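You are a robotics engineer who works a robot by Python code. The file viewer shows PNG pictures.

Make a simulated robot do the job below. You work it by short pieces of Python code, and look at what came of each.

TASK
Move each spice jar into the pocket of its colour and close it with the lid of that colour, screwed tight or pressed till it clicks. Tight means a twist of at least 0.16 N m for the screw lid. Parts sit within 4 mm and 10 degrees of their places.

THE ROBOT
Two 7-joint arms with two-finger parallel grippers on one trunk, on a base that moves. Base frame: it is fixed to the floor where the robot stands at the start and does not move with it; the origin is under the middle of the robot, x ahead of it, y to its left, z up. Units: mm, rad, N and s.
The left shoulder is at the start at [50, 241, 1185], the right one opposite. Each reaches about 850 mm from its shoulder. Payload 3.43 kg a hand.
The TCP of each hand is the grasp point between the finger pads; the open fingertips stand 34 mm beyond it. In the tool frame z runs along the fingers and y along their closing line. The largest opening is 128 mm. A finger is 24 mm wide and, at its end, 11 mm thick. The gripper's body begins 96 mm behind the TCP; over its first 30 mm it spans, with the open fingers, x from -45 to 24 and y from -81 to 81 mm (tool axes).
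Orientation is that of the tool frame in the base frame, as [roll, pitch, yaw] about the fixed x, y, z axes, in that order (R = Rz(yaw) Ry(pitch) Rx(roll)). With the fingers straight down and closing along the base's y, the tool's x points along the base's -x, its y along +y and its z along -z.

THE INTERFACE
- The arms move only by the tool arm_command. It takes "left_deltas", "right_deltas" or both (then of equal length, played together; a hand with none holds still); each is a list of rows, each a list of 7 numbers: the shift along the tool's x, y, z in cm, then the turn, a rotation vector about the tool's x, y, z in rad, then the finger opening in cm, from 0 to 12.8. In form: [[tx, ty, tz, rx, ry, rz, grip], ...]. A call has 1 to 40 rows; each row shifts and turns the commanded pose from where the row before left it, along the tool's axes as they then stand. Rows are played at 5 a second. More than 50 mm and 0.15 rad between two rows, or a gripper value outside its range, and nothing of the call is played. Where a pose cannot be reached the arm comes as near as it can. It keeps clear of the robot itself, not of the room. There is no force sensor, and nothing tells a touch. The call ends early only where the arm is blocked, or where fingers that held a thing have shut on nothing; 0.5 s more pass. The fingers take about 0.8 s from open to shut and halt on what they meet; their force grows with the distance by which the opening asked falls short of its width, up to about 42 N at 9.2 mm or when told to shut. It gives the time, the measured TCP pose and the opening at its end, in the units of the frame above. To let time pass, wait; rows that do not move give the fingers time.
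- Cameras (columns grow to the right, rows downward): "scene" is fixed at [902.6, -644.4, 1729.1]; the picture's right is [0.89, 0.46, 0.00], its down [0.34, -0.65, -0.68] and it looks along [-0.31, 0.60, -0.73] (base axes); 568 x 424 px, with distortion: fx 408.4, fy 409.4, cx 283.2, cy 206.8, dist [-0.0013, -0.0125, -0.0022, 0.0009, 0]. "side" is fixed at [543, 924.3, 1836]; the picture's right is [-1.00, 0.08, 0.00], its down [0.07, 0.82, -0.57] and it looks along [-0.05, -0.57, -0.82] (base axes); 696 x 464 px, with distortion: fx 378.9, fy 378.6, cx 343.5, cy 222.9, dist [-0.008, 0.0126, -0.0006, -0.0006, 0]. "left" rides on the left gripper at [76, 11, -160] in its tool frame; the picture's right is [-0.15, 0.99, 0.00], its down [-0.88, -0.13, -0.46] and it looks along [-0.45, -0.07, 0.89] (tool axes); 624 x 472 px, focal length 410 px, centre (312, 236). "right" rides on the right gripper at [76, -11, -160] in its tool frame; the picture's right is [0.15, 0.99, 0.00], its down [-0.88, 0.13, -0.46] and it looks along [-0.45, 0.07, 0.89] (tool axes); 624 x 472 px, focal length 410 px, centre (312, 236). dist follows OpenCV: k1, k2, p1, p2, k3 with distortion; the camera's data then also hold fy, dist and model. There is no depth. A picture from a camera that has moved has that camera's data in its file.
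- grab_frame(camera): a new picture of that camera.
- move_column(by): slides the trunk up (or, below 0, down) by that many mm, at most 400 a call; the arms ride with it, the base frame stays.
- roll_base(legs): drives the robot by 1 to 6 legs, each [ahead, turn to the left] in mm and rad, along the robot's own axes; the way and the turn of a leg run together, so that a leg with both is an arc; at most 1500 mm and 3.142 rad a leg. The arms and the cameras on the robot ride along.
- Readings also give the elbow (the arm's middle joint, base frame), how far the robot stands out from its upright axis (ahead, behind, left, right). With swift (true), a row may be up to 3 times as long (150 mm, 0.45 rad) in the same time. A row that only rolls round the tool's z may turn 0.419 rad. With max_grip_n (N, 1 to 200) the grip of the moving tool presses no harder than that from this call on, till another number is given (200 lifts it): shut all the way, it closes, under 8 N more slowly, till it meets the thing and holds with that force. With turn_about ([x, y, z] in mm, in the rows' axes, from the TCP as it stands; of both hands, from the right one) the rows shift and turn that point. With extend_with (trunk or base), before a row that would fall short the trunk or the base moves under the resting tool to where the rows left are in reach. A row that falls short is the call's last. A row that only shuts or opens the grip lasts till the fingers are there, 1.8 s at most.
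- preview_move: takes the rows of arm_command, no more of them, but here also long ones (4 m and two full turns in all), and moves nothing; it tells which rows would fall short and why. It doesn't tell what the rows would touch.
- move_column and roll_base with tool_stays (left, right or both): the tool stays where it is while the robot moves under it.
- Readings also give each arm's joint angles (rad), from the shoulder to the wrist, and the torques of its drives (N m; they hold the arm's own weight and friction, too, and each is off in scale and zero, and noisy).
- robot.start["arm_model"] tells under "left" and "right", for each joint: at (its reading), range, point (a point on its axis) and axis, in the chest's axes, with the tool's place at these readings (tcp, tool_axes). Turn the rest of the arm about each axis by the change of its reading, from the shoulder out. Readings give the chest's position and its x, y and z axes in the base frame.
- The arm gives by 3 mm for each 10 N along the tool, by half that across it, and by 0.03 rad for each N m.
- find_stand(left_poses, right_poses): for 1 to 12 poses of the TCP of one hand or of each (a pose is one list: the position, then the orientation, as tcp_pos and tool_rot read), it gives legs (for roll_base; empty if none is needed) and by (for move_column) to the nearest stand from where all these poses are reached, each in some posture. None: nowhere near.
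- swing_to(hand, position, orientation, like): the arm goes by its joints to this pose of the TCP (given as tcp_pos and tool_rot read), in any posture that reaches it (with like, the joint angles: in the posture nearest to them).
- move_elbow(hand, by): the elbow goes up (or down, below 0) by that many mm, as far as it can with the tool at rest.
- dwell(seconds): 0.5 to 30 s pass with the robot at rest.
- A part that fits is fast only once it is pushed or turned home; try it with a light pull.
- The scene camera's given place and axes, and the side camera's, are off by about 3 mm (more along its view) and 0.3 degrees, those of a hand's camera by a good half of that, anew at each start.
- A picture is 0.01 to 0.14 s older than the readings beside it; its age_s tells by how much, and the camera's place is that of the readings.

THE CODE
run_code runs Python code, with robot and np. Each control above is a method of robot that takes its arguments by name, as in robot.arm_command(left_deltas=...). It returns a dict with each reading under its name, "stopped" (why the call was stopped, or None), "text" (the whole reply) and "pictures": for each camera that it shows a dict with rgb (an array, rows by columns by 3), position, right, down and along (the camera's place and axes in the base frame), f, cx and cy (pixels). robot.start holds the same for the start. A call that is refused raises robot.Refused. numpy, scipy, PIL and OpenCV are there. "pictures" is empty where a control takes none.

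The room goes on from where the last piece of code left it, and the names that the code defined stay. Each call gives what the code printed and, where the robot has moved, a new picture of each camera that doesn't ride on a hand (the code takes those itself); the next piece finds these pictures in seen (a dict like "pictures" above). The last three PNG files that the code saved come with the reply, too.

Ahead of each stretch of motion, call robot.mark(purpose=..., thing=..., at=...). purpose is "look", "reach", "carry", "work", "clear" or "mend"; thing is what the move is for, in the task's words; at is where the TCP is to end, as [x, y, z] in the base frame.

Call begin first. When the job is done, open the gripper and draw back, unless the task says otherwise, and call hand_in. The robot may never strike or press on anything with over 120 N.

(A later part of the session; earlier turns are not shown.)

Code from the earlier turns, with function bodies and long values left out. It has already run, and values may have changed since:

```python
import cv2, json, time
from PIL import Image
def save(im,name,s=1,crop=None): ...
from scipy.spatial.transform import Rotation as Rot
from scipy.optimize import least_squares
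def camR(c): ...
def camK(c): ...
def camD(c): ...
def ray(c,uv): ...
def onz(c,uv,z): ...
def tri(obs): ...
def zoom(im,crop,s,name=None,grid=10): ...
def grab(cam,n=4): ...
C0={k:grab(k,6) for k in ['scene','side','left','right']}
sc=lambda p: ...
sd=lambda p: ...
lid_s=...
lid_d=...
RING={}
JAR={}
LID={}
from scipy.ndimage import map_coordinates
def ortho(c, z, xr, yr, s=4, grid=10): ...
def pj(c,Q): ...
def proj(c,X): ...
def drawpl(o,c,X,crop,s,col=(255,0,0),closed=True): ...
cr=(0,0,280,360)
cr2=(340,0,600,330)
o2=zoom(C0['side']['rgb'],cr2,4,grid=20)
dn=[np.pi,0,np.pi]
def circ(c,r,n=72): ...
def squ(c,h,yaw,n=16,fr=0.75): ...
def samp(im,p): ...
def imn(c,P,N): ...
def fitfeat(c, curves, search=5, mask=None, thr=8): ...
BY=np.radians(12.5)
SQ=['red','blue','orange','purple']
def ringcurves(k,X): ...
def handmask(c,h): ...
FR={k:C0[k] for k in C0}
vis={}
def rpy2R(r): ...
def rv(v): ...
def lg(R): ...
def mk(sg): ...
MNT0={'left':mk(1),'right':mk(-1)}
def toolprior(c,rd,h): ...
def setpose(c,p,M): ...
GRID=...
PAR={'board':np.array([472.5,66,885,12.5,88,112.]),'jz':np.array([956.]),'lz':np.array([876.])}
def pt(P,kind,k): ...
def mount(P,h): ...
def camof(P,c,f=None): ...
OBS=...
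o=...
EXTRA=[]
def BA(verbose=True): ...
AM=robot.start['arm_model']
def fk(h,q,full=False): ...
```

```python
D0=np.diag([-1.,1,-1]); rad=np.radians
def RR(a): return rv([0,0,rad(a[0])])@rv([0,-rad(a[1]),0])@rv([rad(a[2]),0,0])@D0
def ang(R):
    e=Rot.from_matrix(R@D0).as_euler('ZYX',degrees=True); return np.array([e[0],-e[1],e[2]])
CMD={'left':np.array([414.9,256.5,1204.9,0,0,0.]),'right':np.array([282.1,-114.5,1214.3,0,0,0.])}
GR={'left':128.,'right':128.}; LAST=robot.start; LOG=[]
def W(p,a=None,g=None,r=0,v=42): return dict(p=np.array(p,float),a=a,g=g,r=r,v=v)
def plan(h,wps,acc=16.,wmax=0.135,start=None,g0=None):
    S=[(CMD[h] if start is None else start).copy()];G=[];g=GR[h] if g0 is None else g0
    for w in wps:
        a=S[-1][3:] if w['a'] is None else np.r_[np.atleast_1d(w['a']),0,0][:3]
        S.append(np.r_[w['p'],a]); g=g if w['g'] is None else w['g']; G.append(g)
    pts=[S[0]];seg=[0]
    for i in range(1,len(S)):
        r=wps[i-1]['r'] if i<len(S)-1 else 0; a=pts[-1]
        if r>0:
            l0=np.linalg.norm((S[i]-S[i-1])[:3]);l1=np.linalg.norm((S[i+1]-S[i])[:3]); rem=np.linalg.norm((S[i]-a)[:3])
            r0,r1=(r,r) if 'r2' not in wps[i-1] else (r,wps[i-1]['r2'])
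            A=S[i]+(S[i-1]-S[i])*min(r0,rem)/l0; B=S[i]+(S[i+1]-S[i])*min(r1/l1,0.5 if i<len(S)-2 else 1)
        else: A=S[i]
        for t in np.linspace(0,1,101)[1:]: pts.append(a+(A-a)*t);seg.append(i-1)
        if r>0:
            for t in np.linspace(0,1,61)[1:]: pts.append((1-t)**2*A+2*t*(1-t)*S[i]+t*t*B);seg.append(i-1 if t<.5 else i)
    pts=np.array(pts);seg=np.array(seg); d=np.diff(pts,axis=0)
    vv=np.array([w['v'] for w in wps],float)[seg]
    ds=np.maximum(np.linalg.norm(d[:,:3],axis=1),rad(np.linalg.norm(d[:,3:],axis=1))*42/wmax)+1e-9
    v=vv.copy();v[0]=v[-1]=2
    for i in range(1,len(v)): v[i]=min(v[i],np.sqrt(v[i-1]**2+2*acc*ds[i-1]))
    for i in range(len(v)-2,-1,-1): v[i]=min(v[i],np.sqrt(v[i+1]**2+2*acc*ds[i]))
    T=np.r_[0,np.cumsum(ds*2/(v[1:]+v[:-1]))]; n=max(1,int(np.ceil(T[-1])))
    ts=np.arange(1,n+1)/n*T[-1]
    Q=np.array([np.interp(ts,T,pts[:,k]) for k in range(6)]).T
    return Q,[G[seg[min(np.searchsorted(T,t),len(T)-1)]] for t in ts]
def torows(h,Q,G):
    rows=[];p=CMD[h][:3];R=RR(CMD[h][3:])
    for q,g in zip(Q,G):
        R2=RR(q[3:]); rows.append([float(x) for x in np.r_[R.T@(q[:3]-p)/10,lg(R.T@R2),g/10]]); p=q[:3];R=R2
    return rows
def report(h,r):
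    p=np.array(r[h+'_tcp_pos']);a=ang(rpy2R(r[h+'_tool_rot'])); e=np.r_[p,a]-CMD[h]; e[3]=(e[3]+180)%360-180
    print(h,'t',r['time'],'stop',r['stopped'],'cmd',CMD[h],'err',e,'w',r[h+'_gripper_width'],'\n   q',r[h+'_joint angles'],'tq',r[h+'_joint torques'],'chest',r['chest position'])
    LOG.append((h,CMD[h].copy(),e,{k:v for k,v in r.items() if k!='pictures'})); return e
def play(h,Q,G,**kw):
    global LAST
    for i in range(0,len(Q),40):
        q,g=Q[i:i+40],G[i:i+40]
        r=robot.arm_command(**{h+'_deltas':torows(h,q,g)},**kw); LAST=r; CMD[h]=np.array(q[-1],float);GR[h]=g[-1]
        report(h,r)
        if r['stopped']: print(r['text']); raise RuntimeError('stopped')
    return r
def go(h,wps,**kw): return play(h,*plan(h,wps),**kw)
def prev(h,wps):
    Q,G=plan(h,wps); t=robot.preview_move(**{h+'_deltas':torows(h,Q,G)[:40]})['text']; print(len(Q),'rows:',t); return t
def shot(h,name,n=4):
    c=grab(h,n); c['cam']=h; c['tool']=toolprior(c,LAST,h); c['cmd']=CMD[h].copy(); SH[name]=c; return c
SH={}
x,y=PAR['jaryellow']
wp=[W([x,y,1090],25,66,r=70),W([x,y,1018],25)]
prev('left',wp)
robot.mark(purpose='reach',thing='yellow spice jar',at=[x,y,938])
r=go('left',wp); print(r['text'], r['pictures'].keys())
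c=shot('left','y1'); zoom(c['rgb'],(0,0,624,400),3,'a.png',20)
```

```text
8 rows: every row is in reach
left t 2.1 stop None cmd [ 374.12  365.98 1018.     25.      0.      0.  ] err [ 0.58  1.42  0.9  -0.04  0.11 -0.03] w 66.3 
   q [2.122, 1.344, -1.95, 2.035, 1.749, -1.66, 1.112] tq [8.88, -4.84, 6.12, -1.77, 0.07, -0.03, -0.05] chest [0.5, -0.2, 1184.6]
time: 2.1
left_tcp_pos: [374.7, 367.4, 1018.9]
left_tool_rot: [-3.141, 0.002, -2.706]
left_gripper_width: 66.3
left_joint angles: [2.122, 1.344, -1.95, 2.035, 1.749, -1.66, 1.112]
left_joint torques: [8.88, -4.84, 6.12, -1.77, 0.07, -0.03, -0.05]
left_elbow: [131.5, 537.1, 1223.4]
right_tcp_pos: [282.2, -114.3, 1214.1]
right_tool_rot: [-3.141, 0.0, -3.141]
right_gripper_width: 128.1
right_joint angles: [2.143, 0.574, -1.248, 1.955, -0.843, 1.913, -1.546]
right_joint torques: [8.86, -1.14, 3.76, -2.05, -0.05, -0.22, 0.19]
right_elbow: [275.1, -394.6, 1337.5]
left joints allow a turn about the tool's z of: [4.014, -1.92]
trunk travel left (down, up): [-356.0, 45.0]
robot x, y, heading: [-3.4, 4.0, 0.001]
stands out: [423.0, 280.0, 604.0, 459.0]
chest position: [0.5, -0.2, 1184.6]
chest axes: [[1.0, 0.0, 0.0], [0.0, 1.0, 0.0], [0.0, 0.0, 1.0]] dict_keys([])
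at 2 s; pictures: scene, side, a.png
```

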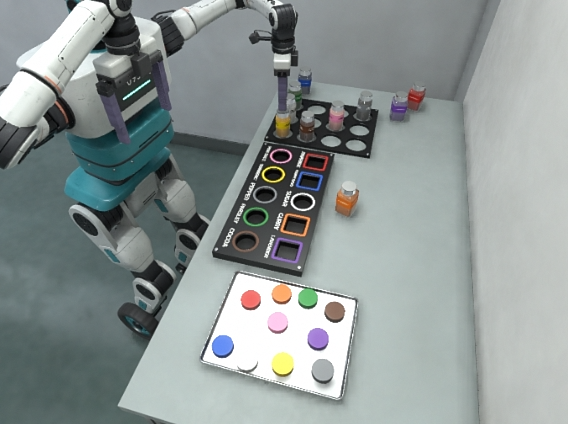

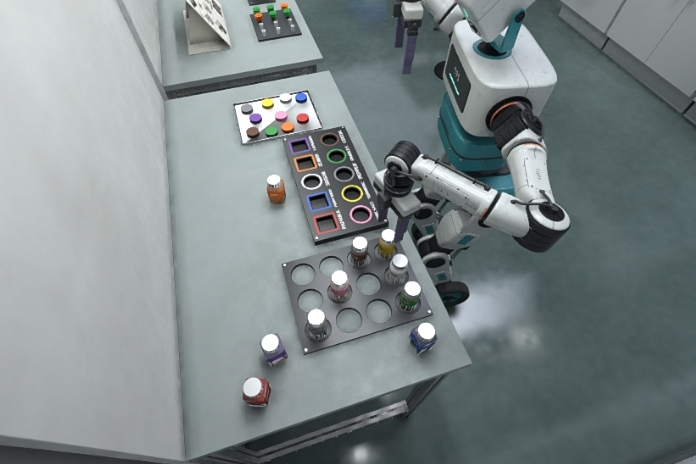

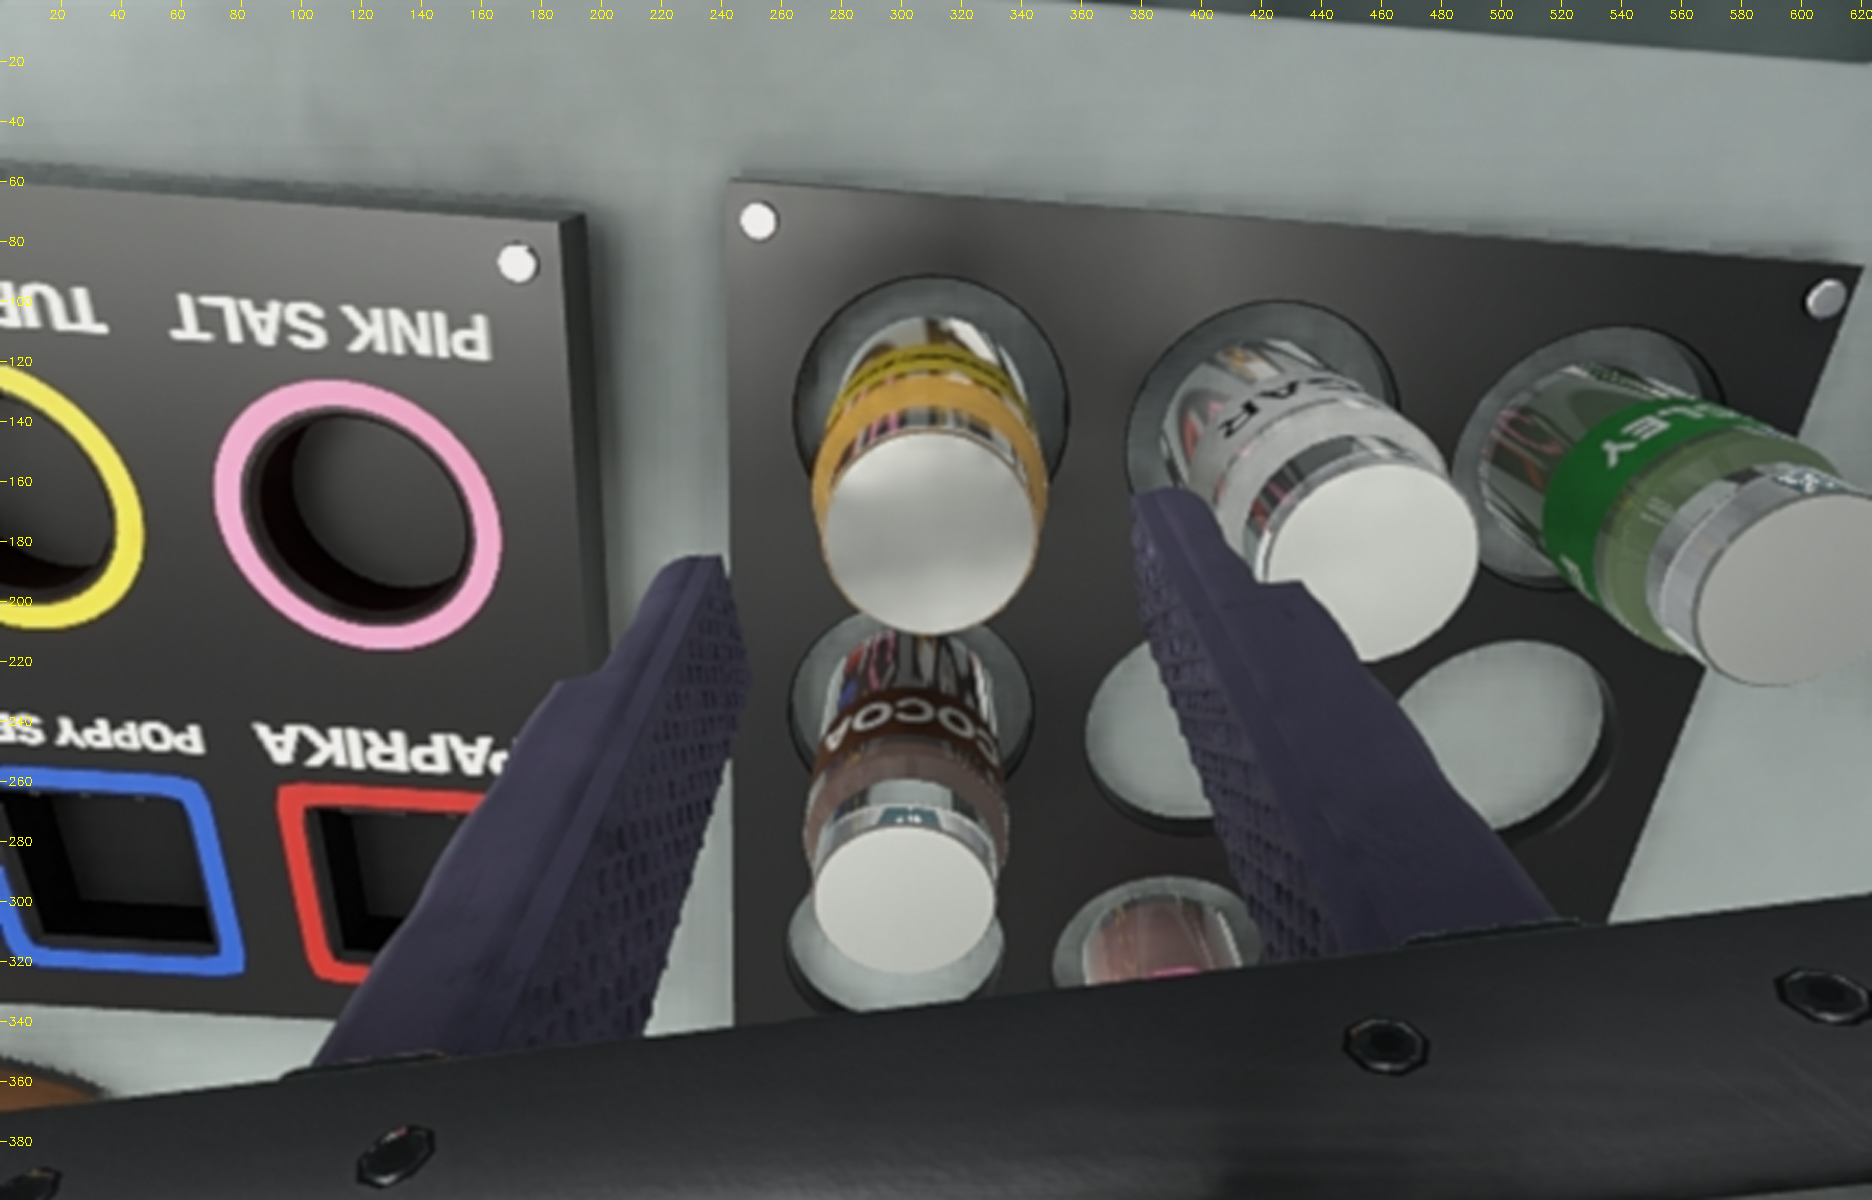

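```python
def ringcurves(k,X):
    by=rad(PAR['board'][3])
    if k in SQ: return [squ(X,35,by)+(1,),squ(X,28,by)+(-1,)]
    return [circ(X,34.9)+(1,),circ(X,27.9)+(-1,)]
RJ=19.8; RL=23.2
jars_home=set(JAR); lids_home=set(LID); placed=set(); closed=set()
def observe(name,kinds=('ring','jar'),search=5,minfrac=0.45,skip=(),out=None,xmask=None):
    c=SH[name]; FR[name]=c; cc=camof(PAR,c,name); mask=handmask(c,c['cam']) if 'tool' in c else None
    if xmask is not None: mask=mask|xmask
    OBS[:]=[o for o in OBS if o['f']!=name]
    o=cv2.resize(c['rgb'],None,fx=2,fy=2,interpolation=cv2.INTER_CUBIC)
    for kind in kinds:
        for k in {'ring':set(RING)-placed,'jar':jars_home,'lid':lids_home,'top':placed-closed}[kind]:
            if (kind,k) in skip: continue
            X=pt(PAR,kind,k)
            if (X-cc['position'])@cc['along']<50: continue
            cv_=ringcurves(k,X) if kind=='ring' else [circ(X,RL if kind=='lid' else RJ)+(0,)]
            r=fitfeat(cc,cv_,search,mask)
            if r is None or r['frac']<minfrac: continue
            bad=np.abs(r['dr']).max()>0.9
            print(name,kind,k,r['s'],r['dr'],round(r['frac'],2),round(r['rms'],2),'BAD' if bad else '')
            if bad: continue
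            OBS.append(dict(f=name,kind=kind,k=k,uv=proj(cc,X)[0]+r['s'],sig=(0.2 if r['frac']>0.85 else 0.5)*(1 if kind=='ring' else 1.5)))
            for e in r['E']: cv2.circle(o,tuple(np.round((e+.5)*2-.5).astype(int)),1,(255,0,0),-1)
    if out: Image.fromarray(o[:760]).save(out)
observe('y1',out='a.png'); BA(); print({k:PAR['jar'+k] for k in JAR})
cc=camof(PAR,SH['y1'],'y1'); c0=camof(PAR,FR['left'],'left'); cs=camof(PAR,FR['scene']);cd=camof(PAR,FR['side'])
print('table corner',tri([(cs,np.array((283.3,77.8))),(cd,np.array((471,363)))]))
T=onz(cc,(185.7,73.3),PAR['board'][2])[0];print(T)
for z in (858,860,862,864): print(z,proj(cc,[T[0],T[1],z]))
zoom(SH['y1']['rgb'],(160,50,420,330),6,'b.png',20)
```

```text
y1 ring pink [1.45 0.72] [-0.28  0.43] 1.0 0.12 
y1 ring blue [1.41 0.71] [-0.19  0.32] 0.73 0.12 
y1 ring red [1.19 0.48] [-0.24  0.26] 0.47 0.14 
y1 jar yellow [1.39 0.77] [-0.15] 0.93 0.27 
y1 jar green [ 1.18 -0.47] [-0.35] 0.49 0.12 
y1 jar white [1.54 0.4 ] [-0.13] 0.67 0.12 
y1 jar brown [1.41 0.31] [-0.31] 0.9 0.19 
cost 9.44503412582998 196
board [472.83  64.78 885.87  12.55  88.1  112.13] +- [1.05 0.95 1.66 0.08 0.17 0.25]
jz [958.85] +- [1.54]
lz [878.72] +- [1.82]
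camscene [-1.48  0.6  -0.92  0.72 -0.28 -0.43] +- [2.24 2.07 2.22 1.65 1.75 1.9 ]
camside [-1.39  2.19  1.88 -1.48  1.88 -0.92] +- [2.1  1.99 2.32 1.67 1.73 1.75]
camleft [ 0.46  0.47 -0.02 -0.27 -2.4  -0.04] +- [1.01 0.99 1.3  1.6  1.38 1.35]
camright [-0.03 -0.45  0.34 -0.78  0.77 -1.58] +- [1.12 1.16 1.37 1.85 1.77 1.54]
frleft [ 0.12  0.19 -0.02 -0.14 -0.09 -0.28] +- [0.36 0.37 0.35 0.58 0.58 0.56]
frright [ 0.   -0.03 -0.02 -0.    0.05  0.11] +- [0.39 0.39 0.4  0.59 0.6  0.59]
fry1 [-0.07 -0.21  0.02  0.02  0.07  0.22] +- [0.36 0.37 0.35 0.58 0.59 0.56]
[]
{'yellow': array([373.66, 366.75]), 'white': array([355.25, 448.77]), 'green': array([336.9 , 530.86]), 'brown': array([455.52, 385.05]), 'pink': array([518.97, 485.32]), 'grey': array([582.78, 585.88]), 'blue': array([324.29, 641.57]), 'purple': array([691.82, 638.98]), 'red': array([727.49, 733.24]), 'orange': array([695.36, 135.86])}
table corner (array([204.22, 700.69, 858.09]), [array([0.02, 0.01]), array([ 0.03, -0.01])])
[351.   273.79 885.87]
858 [[196.14  69.27]]
860 [[195.45  69.54]]
862 [[194.75  69.81]]
864 [[194.04  70.08]]
at 2 s; pictures: a.png, b.png
```

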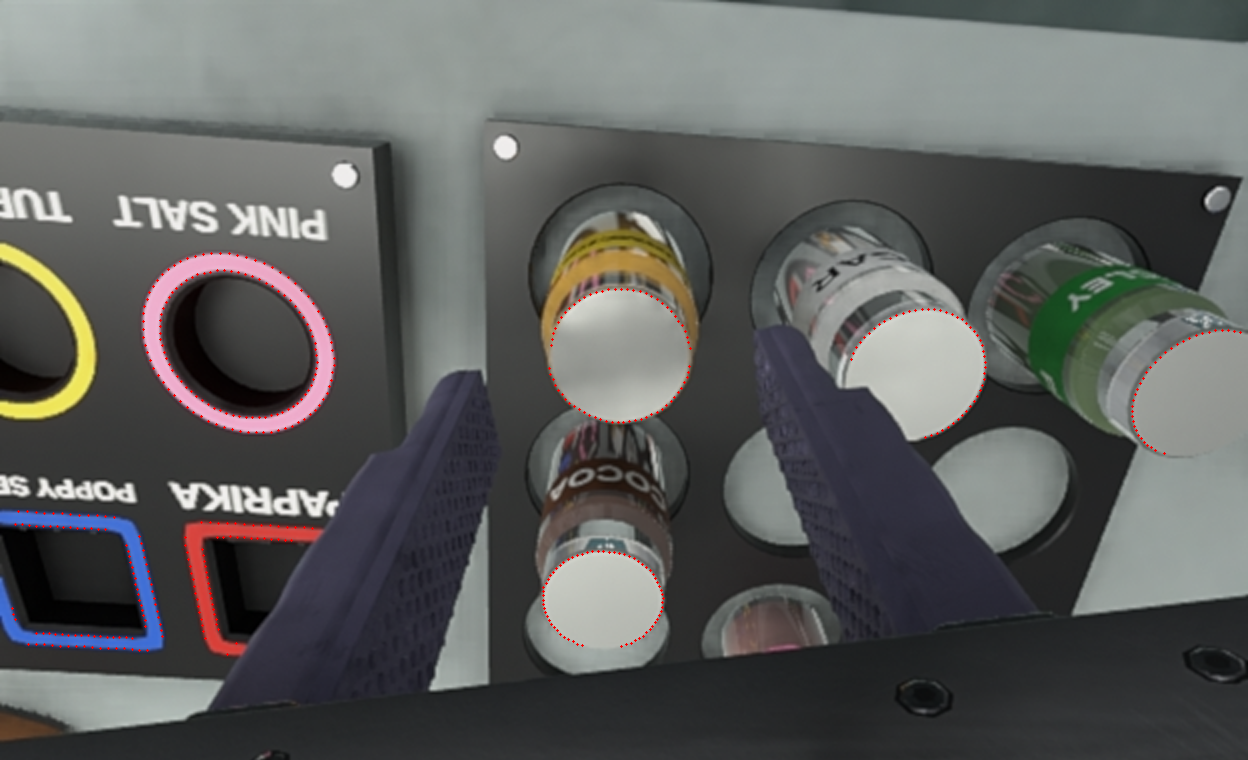

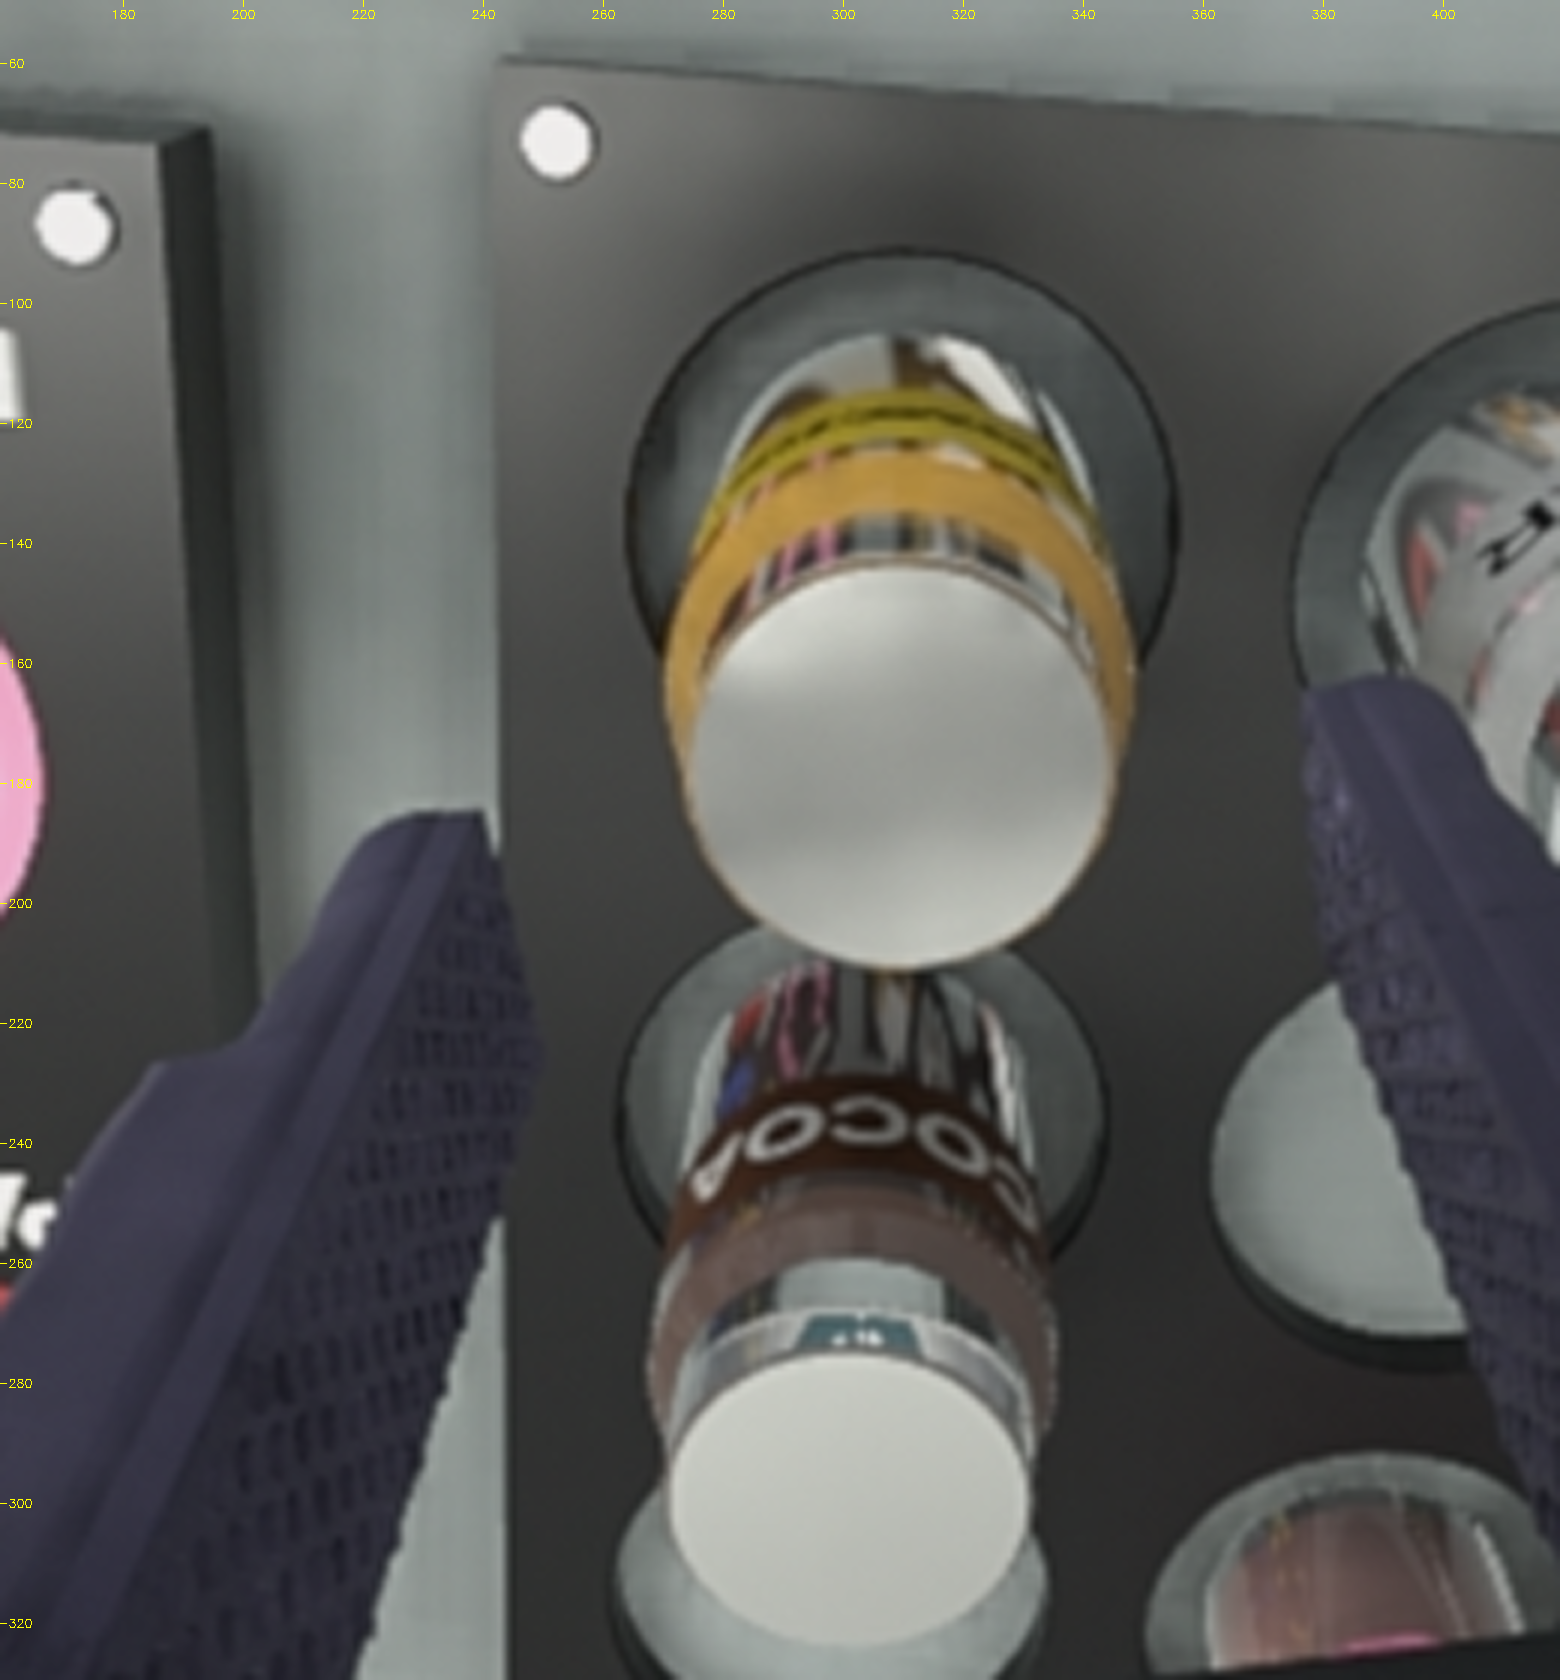

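```python
def grip(h,g,**kw): return play(h,[CMD[h].copy()],[g],**kw)
x,y=PAR['jaryellow']+[-.2,-.4]
robot.mark(purpose='reach',thing='yellow spice jar',at=[x,y,938])
Q,G=plan('left',[W([x,y,938],25,v=28)])
play('left',list(Q)+[Q[-1]],G+[0],max_grip_n=25)
c=shot('left','y2'); observe('y2',out='a.png'); BA()
cc=camof(PAR,SH['y1'],'y1')
cr=(60,115,180,230);o=zoom(cc['rgb'],cr,9)
X=pt(PAR,'ring','pink')
for r_,dz,col in [(24.5,-3,(255,0,0)),(24.5,-20,(0,255,0)),(24.5,-26,(0,128,255))]: drawpl(o,cc,circ(X+[0,0,dz],r_)[0],cr,9,col)
o=(255*(o/255.)**0.6).astype(np.uint8);Image.fromarray(o).save('b.png')
```

```text
left t 4.7 stop None cmd [373.46 366.35 938.    25.     0.     0.  ] err [ 0.14  1.95  0.2  -0.04  0.11 -0.03] w 47.2 
   q [1.941, 1.36, -2.019, 2.065, 1.597, -1.459, 1.121] tq [8.42, -3.42, 6.02, -0.46, 0.03, 0.04, 0.01] chest [0.5, -0.2, 1184.6]
y2 ring pink [1.07 0.73] [-0.2   0.63] 0.9 0.12 
y2 jar yellow [4.8  0.74] [-0.06] 0.64 0.26 
y2 jar white [2.29 0.67] [-0.12] 0.65 0.25 
cost 14.729699998513343 208
board [472.42  65.01 886.27  12.55  88.02 112.08] +- [1.04 0.93 1.55 0.08 0.15 0.23]
jz [959.14] +- [1.46]
lz [879.1] +- [1.72]
camscene [-1.91  1.41 -1.03  0.73 -0.03 -0.65] +- [2.24 2.02 2.22 1.65 1.76 1.9 ]
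camside [-1.53  1.89  1.87 -1.41  1.63 -0.83] +- [2.09 1.87 2.3  1.66 1.74 1.76]
camleft [ 0.97  0.07 -0.12 -0.02 -3.19 -0.32] +- [0.99 0.96 1.3  1.5  1.38 1.34]
camright [ 0.09 -0.22  0.39 -0.79  0.52 -1.61] +- [1.12 1.14 1.36 1.84 1.75 1.55]
frleft [ 0.11  0.29  0.08 -0.1  -0.07 -0.26] +- [0.36 0.38 0.35 0.58 0.58 0.56]
frright [-0.01 -0.02 -0.02 -0.01  0.05  0.11] +- [0.39 0.39 0.4  0.59 0.6  0.59]
fry1 [-0.1   0.11  0.15  0.13  0.02  0.17] +- [0.29 0.3  0.31 0.57 0.59 0.55]
fry2 [ 0.06 -0.51 -0.23 -0.2   0.    0.02] +- [0.31 0.33 0.34 0.6  0.6  0.57]
[]
at 5 s; pictures: scene, side, a.png, b.png
```

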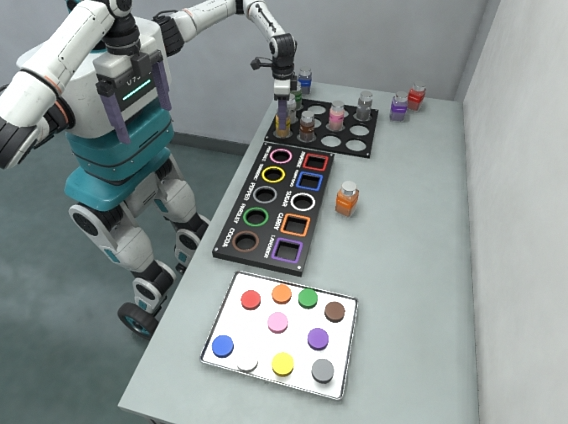

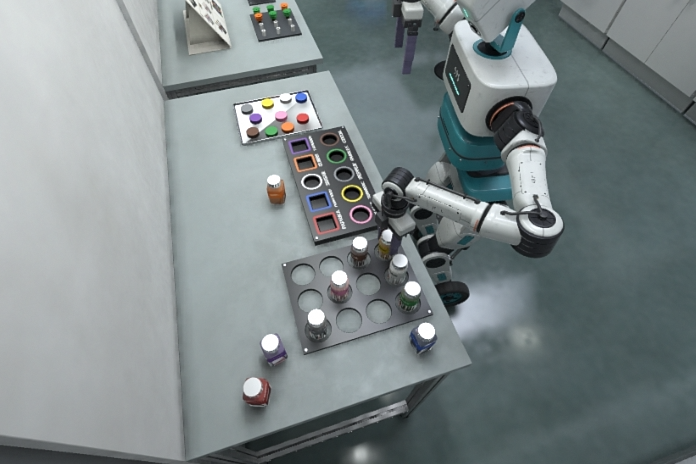

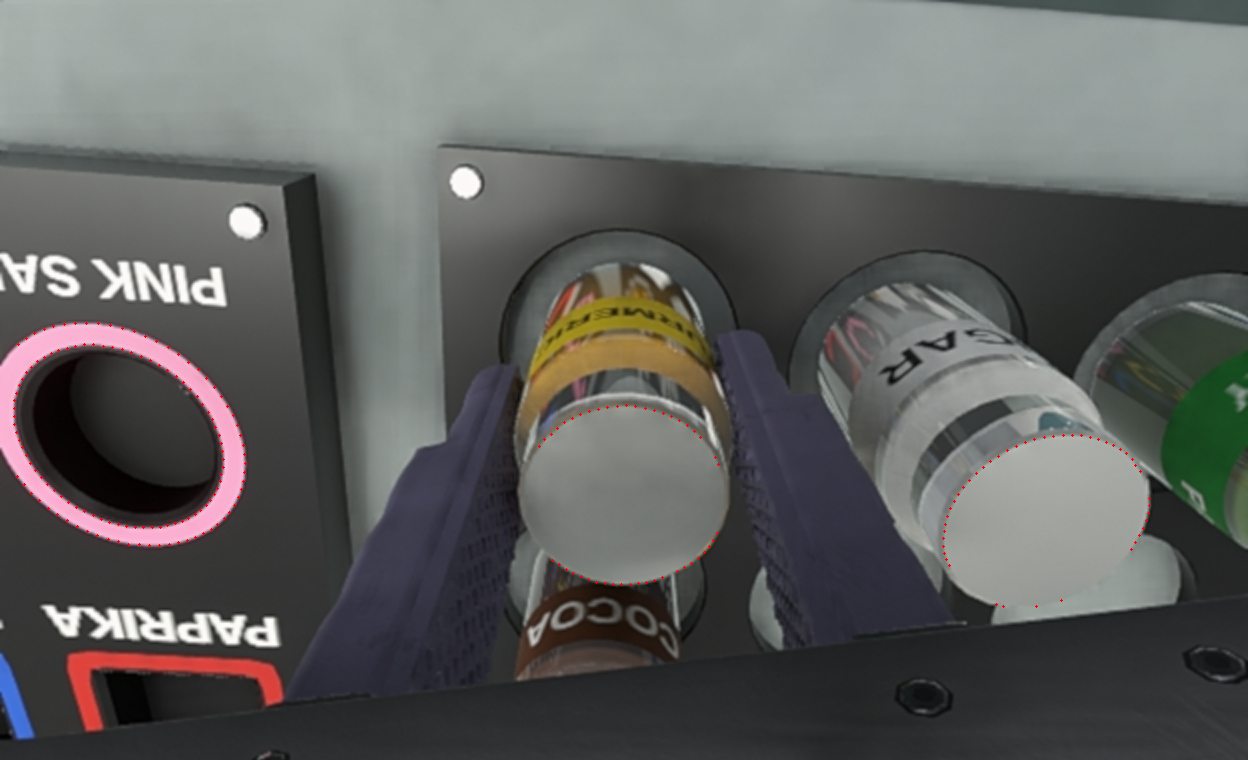

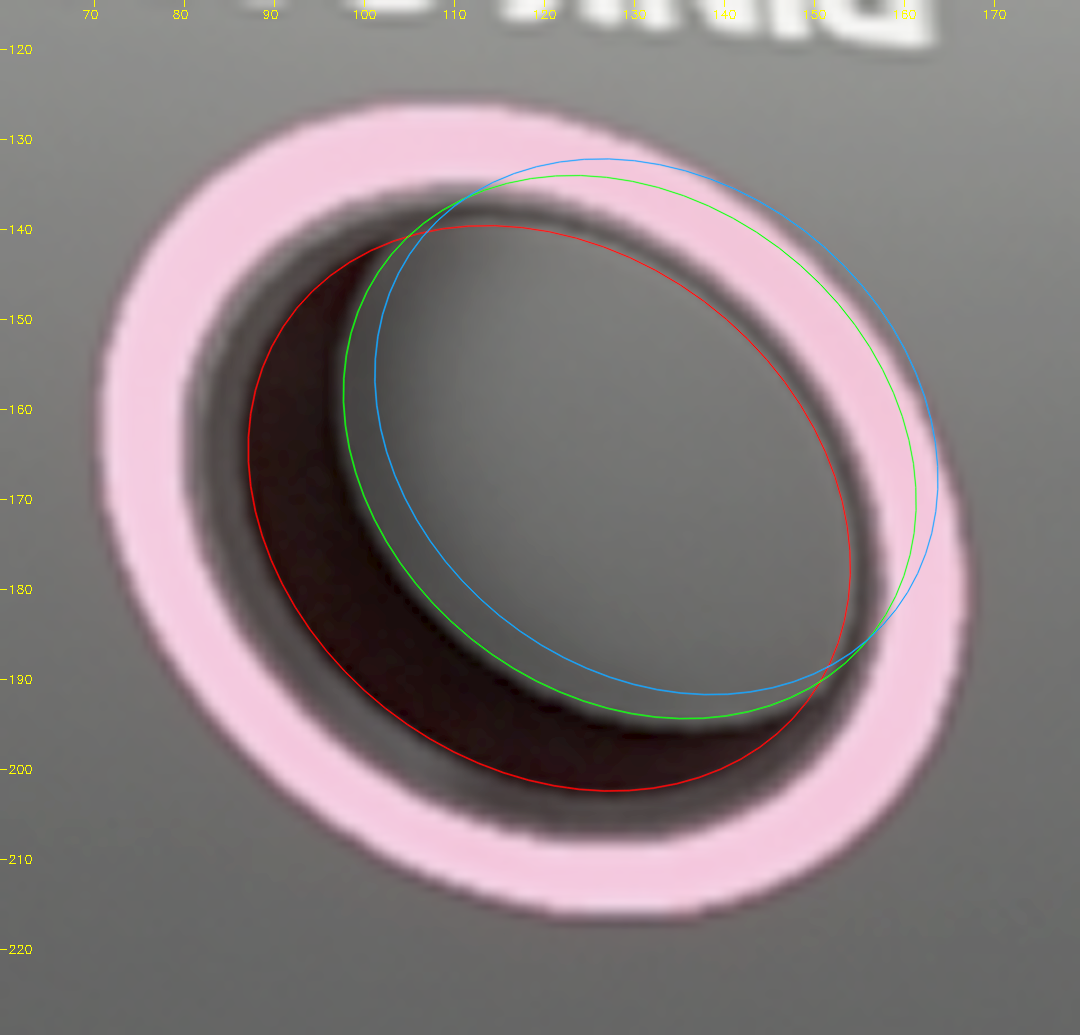

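```python
OBS[:]=[o for o in OBS if not(o['f']=='y2' and o['k']=='yellow')]
jars_home.discard('yellow')
def toolcam(P,c):
    t,M=mount(P,c['cam']); return setpose(c,t,M)
def toolof(f):
    p,R=FR[f]['tool']; d=PAR.get('fr'+f,np.zeros(6)); return p+d[:3],R@rv(d[3:]*1e-3)
def heldtop(name,guess,rad_=RJ,out=None,search=6):
    # centre of the held thing's top in tool axes; guess in tool axes fixes the height
    c=SH[name]; cc=camof(PAR,c,name); p,R=toolof(name); X=p+R@np.array(guess,float)
    for it in range(2):
        r=fitfeat(cc,[circ(X,rad_)+(0,)],search if it==0 else 0.5); uv=proj(cc,X)[0]+r['s']; X=onz(cc,uv,X[2])[0]
    if out:
        cr=(220,120,404,320);o=zoom(c['rgb'],cr,4,grid=20)
        for e in r['E']: cv2.circle(o,tuple(np.round((e-cr[:2]+.5)*4-.5).astype(int)),1,(255,0,0),-1)
        Image.fromarray(o).save(out)
    print('held',name,R.T@(X-p),'uv',uv,'dr',r['dr'],'frac',round(r['frac'],2),'rms',round(r['rms'],2),'world',X)
    return R.T@(X-p),uv,X
def centred(c,uv,z,sig=0.3):
    EXTRA.append(lambda P:onz(toolcam(P,c),uv,z)[0,1]/sig)
hj,uv,_=heldtop('y2',[0,0,-21]); centred(SH['y2'],uv,-21)
p0=CMD['left'][:3].copy(); X=pt(PAR,'ring','yellow')+[-.3,-1.2,0]
robot.mark(purpose='carry',thing='yellow spice jar',at=[X[0],X[1],945])
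go('left',[W([p0[0],p0[1],1015],25,r=45),W([X[0],X[1],1015],0,r=35),W([X[0],X[1],976],0)])
shot('left','y3'); observe('y3',out='a.png',skip=[('ring','yellow')]); BA()
hj,uv,Xj=heldtop('y3',hj,out='b.png'); print('pocket',pt(PAR,'ring','yellow'),'tool',toolof('y3')[0],ang(toolof('y3')[1]))
```

```text
held y2 [  0.19   0.31 -21.  ] uv [311.58 249.93] dr [-0.02] frac 0.62 rms 0.24 world [373.23 367.63 958.7 ]
left t 7.0 stop None cmd [452.99 149.73 976.     0.     0.     0.  ] err [-0.29 -4.23 -0.4   0.03 -0.11 -0.26] w 47.1 
   q [1.904, 0.607, -1.909, 1.784, 1.815, -1.374, 1.105] tq [14.48, -0.78, 6.69, -1.73, 0.02, -0.02, 0.02] chest [0.6, -0.3, 1184.4]
y3 ring pink [-0.55 -0.34] [-0.27  0.66] 1.0 0.12 
y3 ring green [ 0.13 -0.21] [-0.34  0.45] 0.93 0.14 
y3 ring grey [-0.17 -0.13] [-0.38  0.5 ] 0.49 0.14 
y3 ring red [-0.2  -0.23] [-0.11  0.51] 0.69 0.12 
cost 11.256390965061854 221
board [472.68  64.57 885.95  12.53  88.06 112.15] +- [0.92 0.52 1.43 0.07 0.13 0.2 ]
jz [959.02] +- [1.38]
lz [878.8] +- [1.62]
camscene [-1.75  0.59 -0.71  0.94 -0.29 -0.73] +- [2.15 1.83 2.2  1.63 1.74 1.79]
camside [-1.27  1.7   2.26 -1.18  1.71 -1.26] +- [2.05 1.54 2.27 1.63 1.7  1.67]
camleft [ 0.73 -0.08 -0.15 -0.09 -2.7  -0.86] +- [0.89 0.35 1.28 1.38 1.23 1.18]
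camright [ 0.06 -0.51  0.42 -0.79  0.88 -1.86] +- [1.07 1.06 1.34 1.82 1.71 1.49]
frleft [ 0.19  0.27 -0.05 -0.16 -0.12 -0.48] +- [0.32 0.32 0.33 0.56 0.58 0.53]
frright [-0.   -0.04 -0.02 -0.01  0.05  0.13] +- [0.39 0.39 0.4  0.59 0.6  0.59]
fry1 [-0.11  0.03  0.07  0.01  0.04  0.12] +- [0.27 0.28 0.3  0.57 0.59 0.54]
fry2 [-0.14 -0.38 -0.16 -0.02  0.04  0.12] +- [0.29 0.31 0.32 0.59 0.6  0.58]
fry3 [0.11 0.05 0.14 0.   0.   0.19] +- [0.3  0.3  0.31 0.58 0.59 0.53]
[]
held y3 [ -0.02   0.18 -21.  ] uv [311.84 249.86] dr [-0.05] frac 0.78 rms 0.26 world [452.16 145.81 996.94]
pocket [453.57 150.54 885.95] tool [452.09 145.53 975.94] [ 0.02 -0.12 -0.28]
at 7 s; pictures: scene, side, a.png, b.png
```

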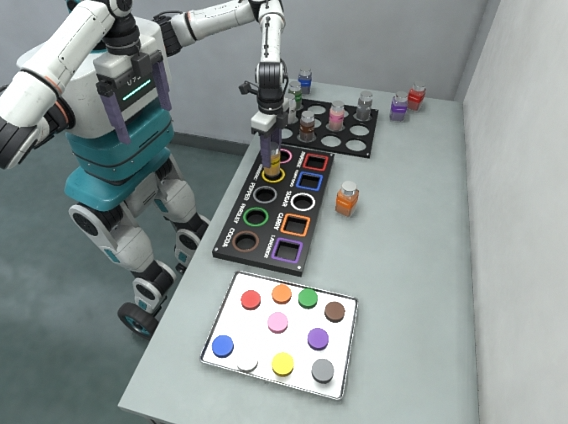

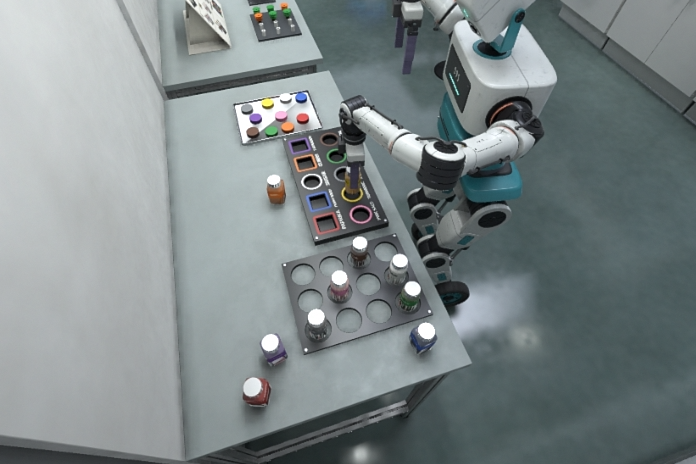

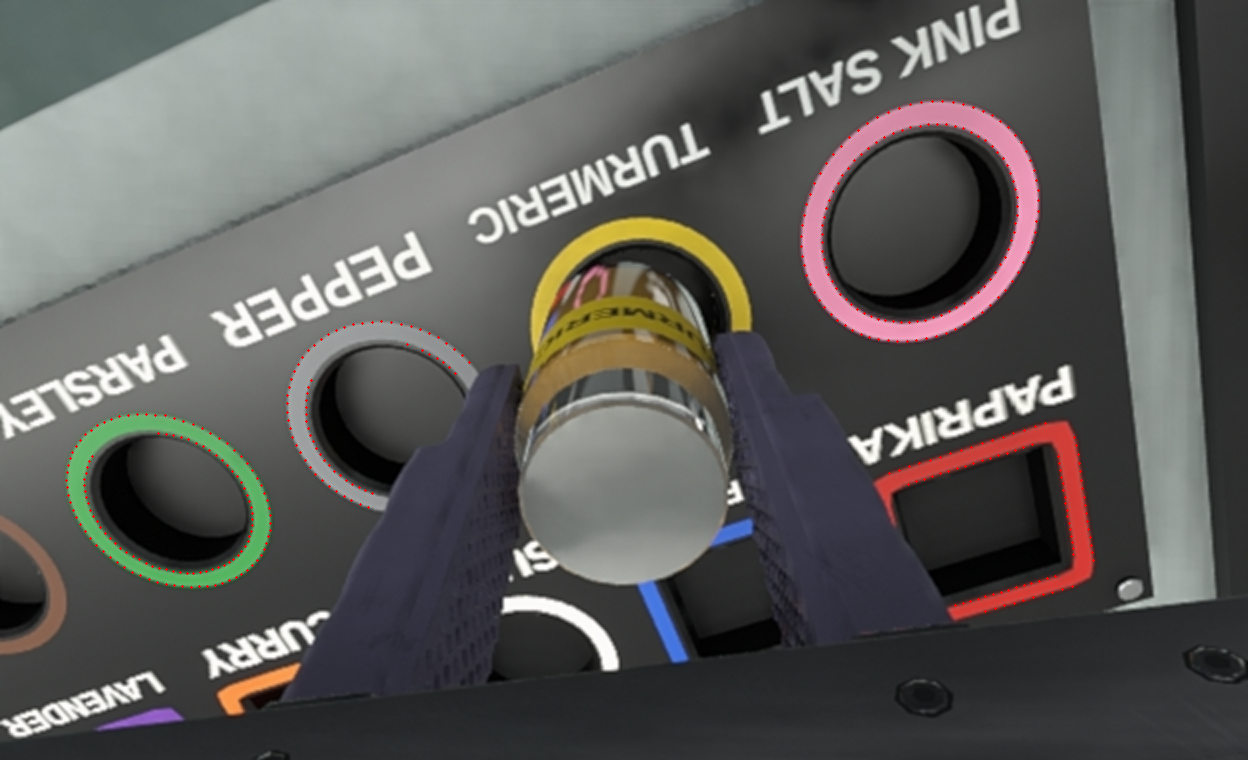

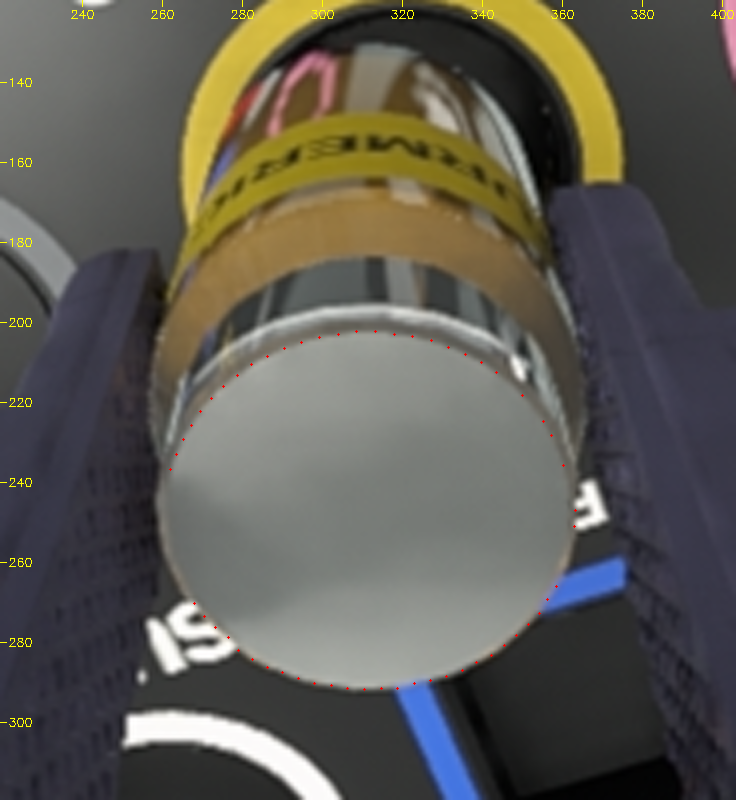

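```python
c=grab('left',2); print(c['position'],SH['y3']['position'],SH['y3']['poss'])
for h,cmd,e,r in LOG:
    P,T=fk(h,r[h+'_joint angles']); print(cmd,e,P+r['chest position']-cmd[:3],ang(T)-cmd[3:])
print(robot.preview_move(left_deltas=[[0,0,0,0,0,0,0]]))
print(robot.preview_move(left_deltas=[[-40,0,0,0,0,0,0]])['text'])
```

```text
[ 375.7  157.5 1136.1] [ 375.7  157.5 1136.1] [array([ 375.7,  157.5, 1136.1]), array([ 375.7,  157.5, 1136.1]), array([ 375.7,  157.5, 1136.1]), array([ 375.7,  157.5, 1136.1])]
[ 374.12  365.98 1018.     25.      0.      0.  ] [ 0.58  1.42  0.9  -0.04  0.11 -0.03] [0.32 1.44 0.63] [-0.01 -0.   -0.01]
[373.46 366.35 938.    25.     0.     0.  ] [ 0.14  1.95  0.2  -0.04  0.11 -0.03] [ 0.68  0.36 -0.29] [-0.1   0.04 -0.03]
[452.99 149.73 976.     0.     0.     0.  ] [-0.29 -4.23 -0.4   0.03 -0.11 -0.26] [-0.35 -4.45  0.28] [-0.09 -0.09 -0.32]
{'stopped': None, 'text': 'every row is in reach', 'every row is in reach': '', 'pictures': {}}
left hand would fall short: row 1 (row 1: the arm is stretched; short by 203.0 mm and 0.0 rad; no clear posture reaches the last pose from here; it does with the base 300.0 mm ahead and 0.0 to the left; with extend_with the robot looks for a place from which the rows are in reach)
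at 7 s; pictures: scene, side
```

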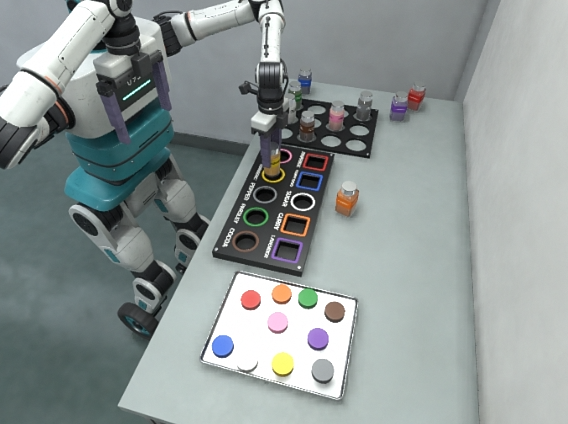

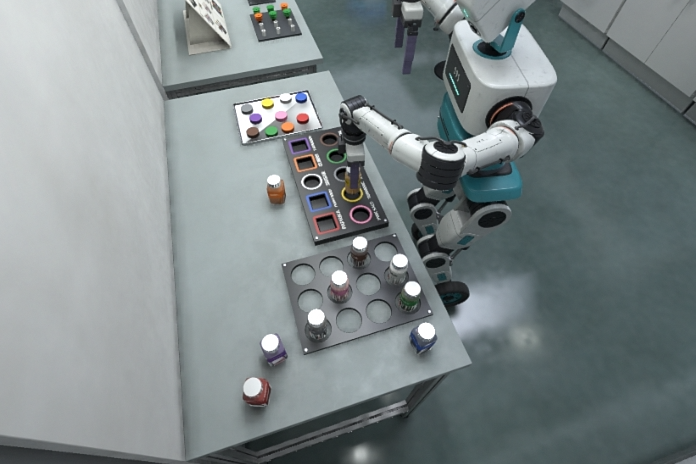

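```python
p=CMD['left'][:3]+[1.2,3.5,-7]
go('left',[W(p,v=6)])
shot('left','y4'); observe('y4',skip=[('ring','yellow')]); BA(0)
hj,uv,Xj=heldtop('y4',hj); print('pocket',pt(PAR,'ring','yellow'),'tool',toolof('y4')[0],ang(toolof('y4')[1]))
```

```text
left t 7.8 stop None cmd [454.19 153.23 969.     0.     0.     0.  ] err [-0.19 -1.03  0.5   0.03 -0.11 -0.26] w 47.1 
   q [1.892, 0.621, -1.918, 1.785, 1.799, -1.365, 1.094] tq [14.29, -1.22, 6.53, -1.55, 0.04, 0.03, 0.02] chest [0.6, -0.1, 1184.4]
y4 ring pink [ 0.24 -1.39] [-0.16  0.76] 1.0 0.12 
y4 ring green [-0.05 -1.14] [-0.25  0.55] 0.93 0.13 
y4 ring grey [-0.08 -1.11] [-0.29  0.6 ] 0.56 0.14 
y4 ring red [ 0.4  -0.92] [-0.09  0.57] 0.61 0.11 
held y4 [ -0.29   0.15 -21.  ] uv [311.7  249.89] dr [-0.03] frac 0.71 rms 0.24 world [453.55 152.08 989.66]
pocket [453.5  150.65 886.08] tool [453.21 151.84 968.66] [ 0.03 -0.13 -0.27]
at 8 s; pictures: scene, side
```

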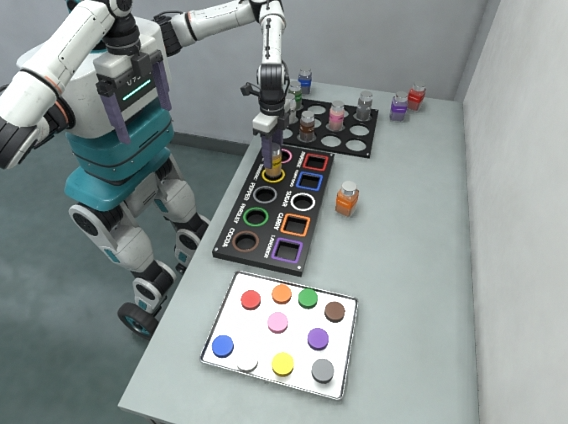

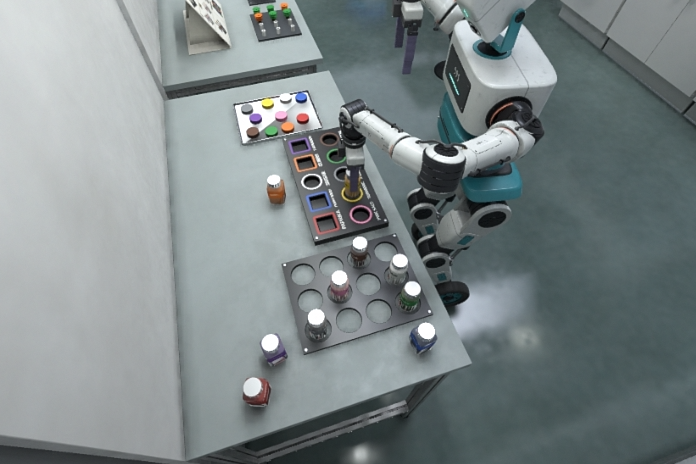

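```python
p=CMD['left'][:3]+[0,-1.3,0]
go('left',[W([p[0],p[1],965],v=8),W([p[0],p[1],944],v=8)])
shot('left','y5'); observe('y5',skip=[('ring','yellow')],out='a.png'); BA(0)
hj,uv,Xj=heldtop('y5',hj); print('pocket',pt(PAR,'ring','yellow'),'tool',toolof('y5')[0],ang(toolof('y5')[1]))
```

```text
left t 9.0 stop None cmd [454.19 151.93 944.     0.     0.     0.  ] err [-0.19  0.57  0.5  -0.03 -0.17 -0.44] w 47.1 
   q [1.845, 0.62, -1.936, 1.785, 1.756, -1.325, 1.103] tq [14.02, -1.61, 6.51, -1.81, -0.05, -0.14, 0.01] chest [0.6, -0.2, 1184.4]
y5 ring pink [ 1.39 -1.06] [-0.12  0.82] 1.0 0.12 
y5 ring green [ 0.24 -0.9 ] [-0.2   0.66] 0.78 0.1 
y5 ring grey [ 0.46 -0.89] [-0.25  0.76] 0.65 0.12 
y5 ring red [ 3.07 -2.56] [-1.24 -0.56] 0.45 0.13 BAD
held y5 [ -0.52   0.07 -21.  ] uv [311.49 249.91] dr [-0.03] frac 0.67 rms 0.28 world [454.21 152.6  965.24]
pocket [453.47 150.82 886.34] tool [453.62 152.41 944.24] [ 0.03 -0.18 -0.35]
at 9 s; pictures: scene, side, a.png
```

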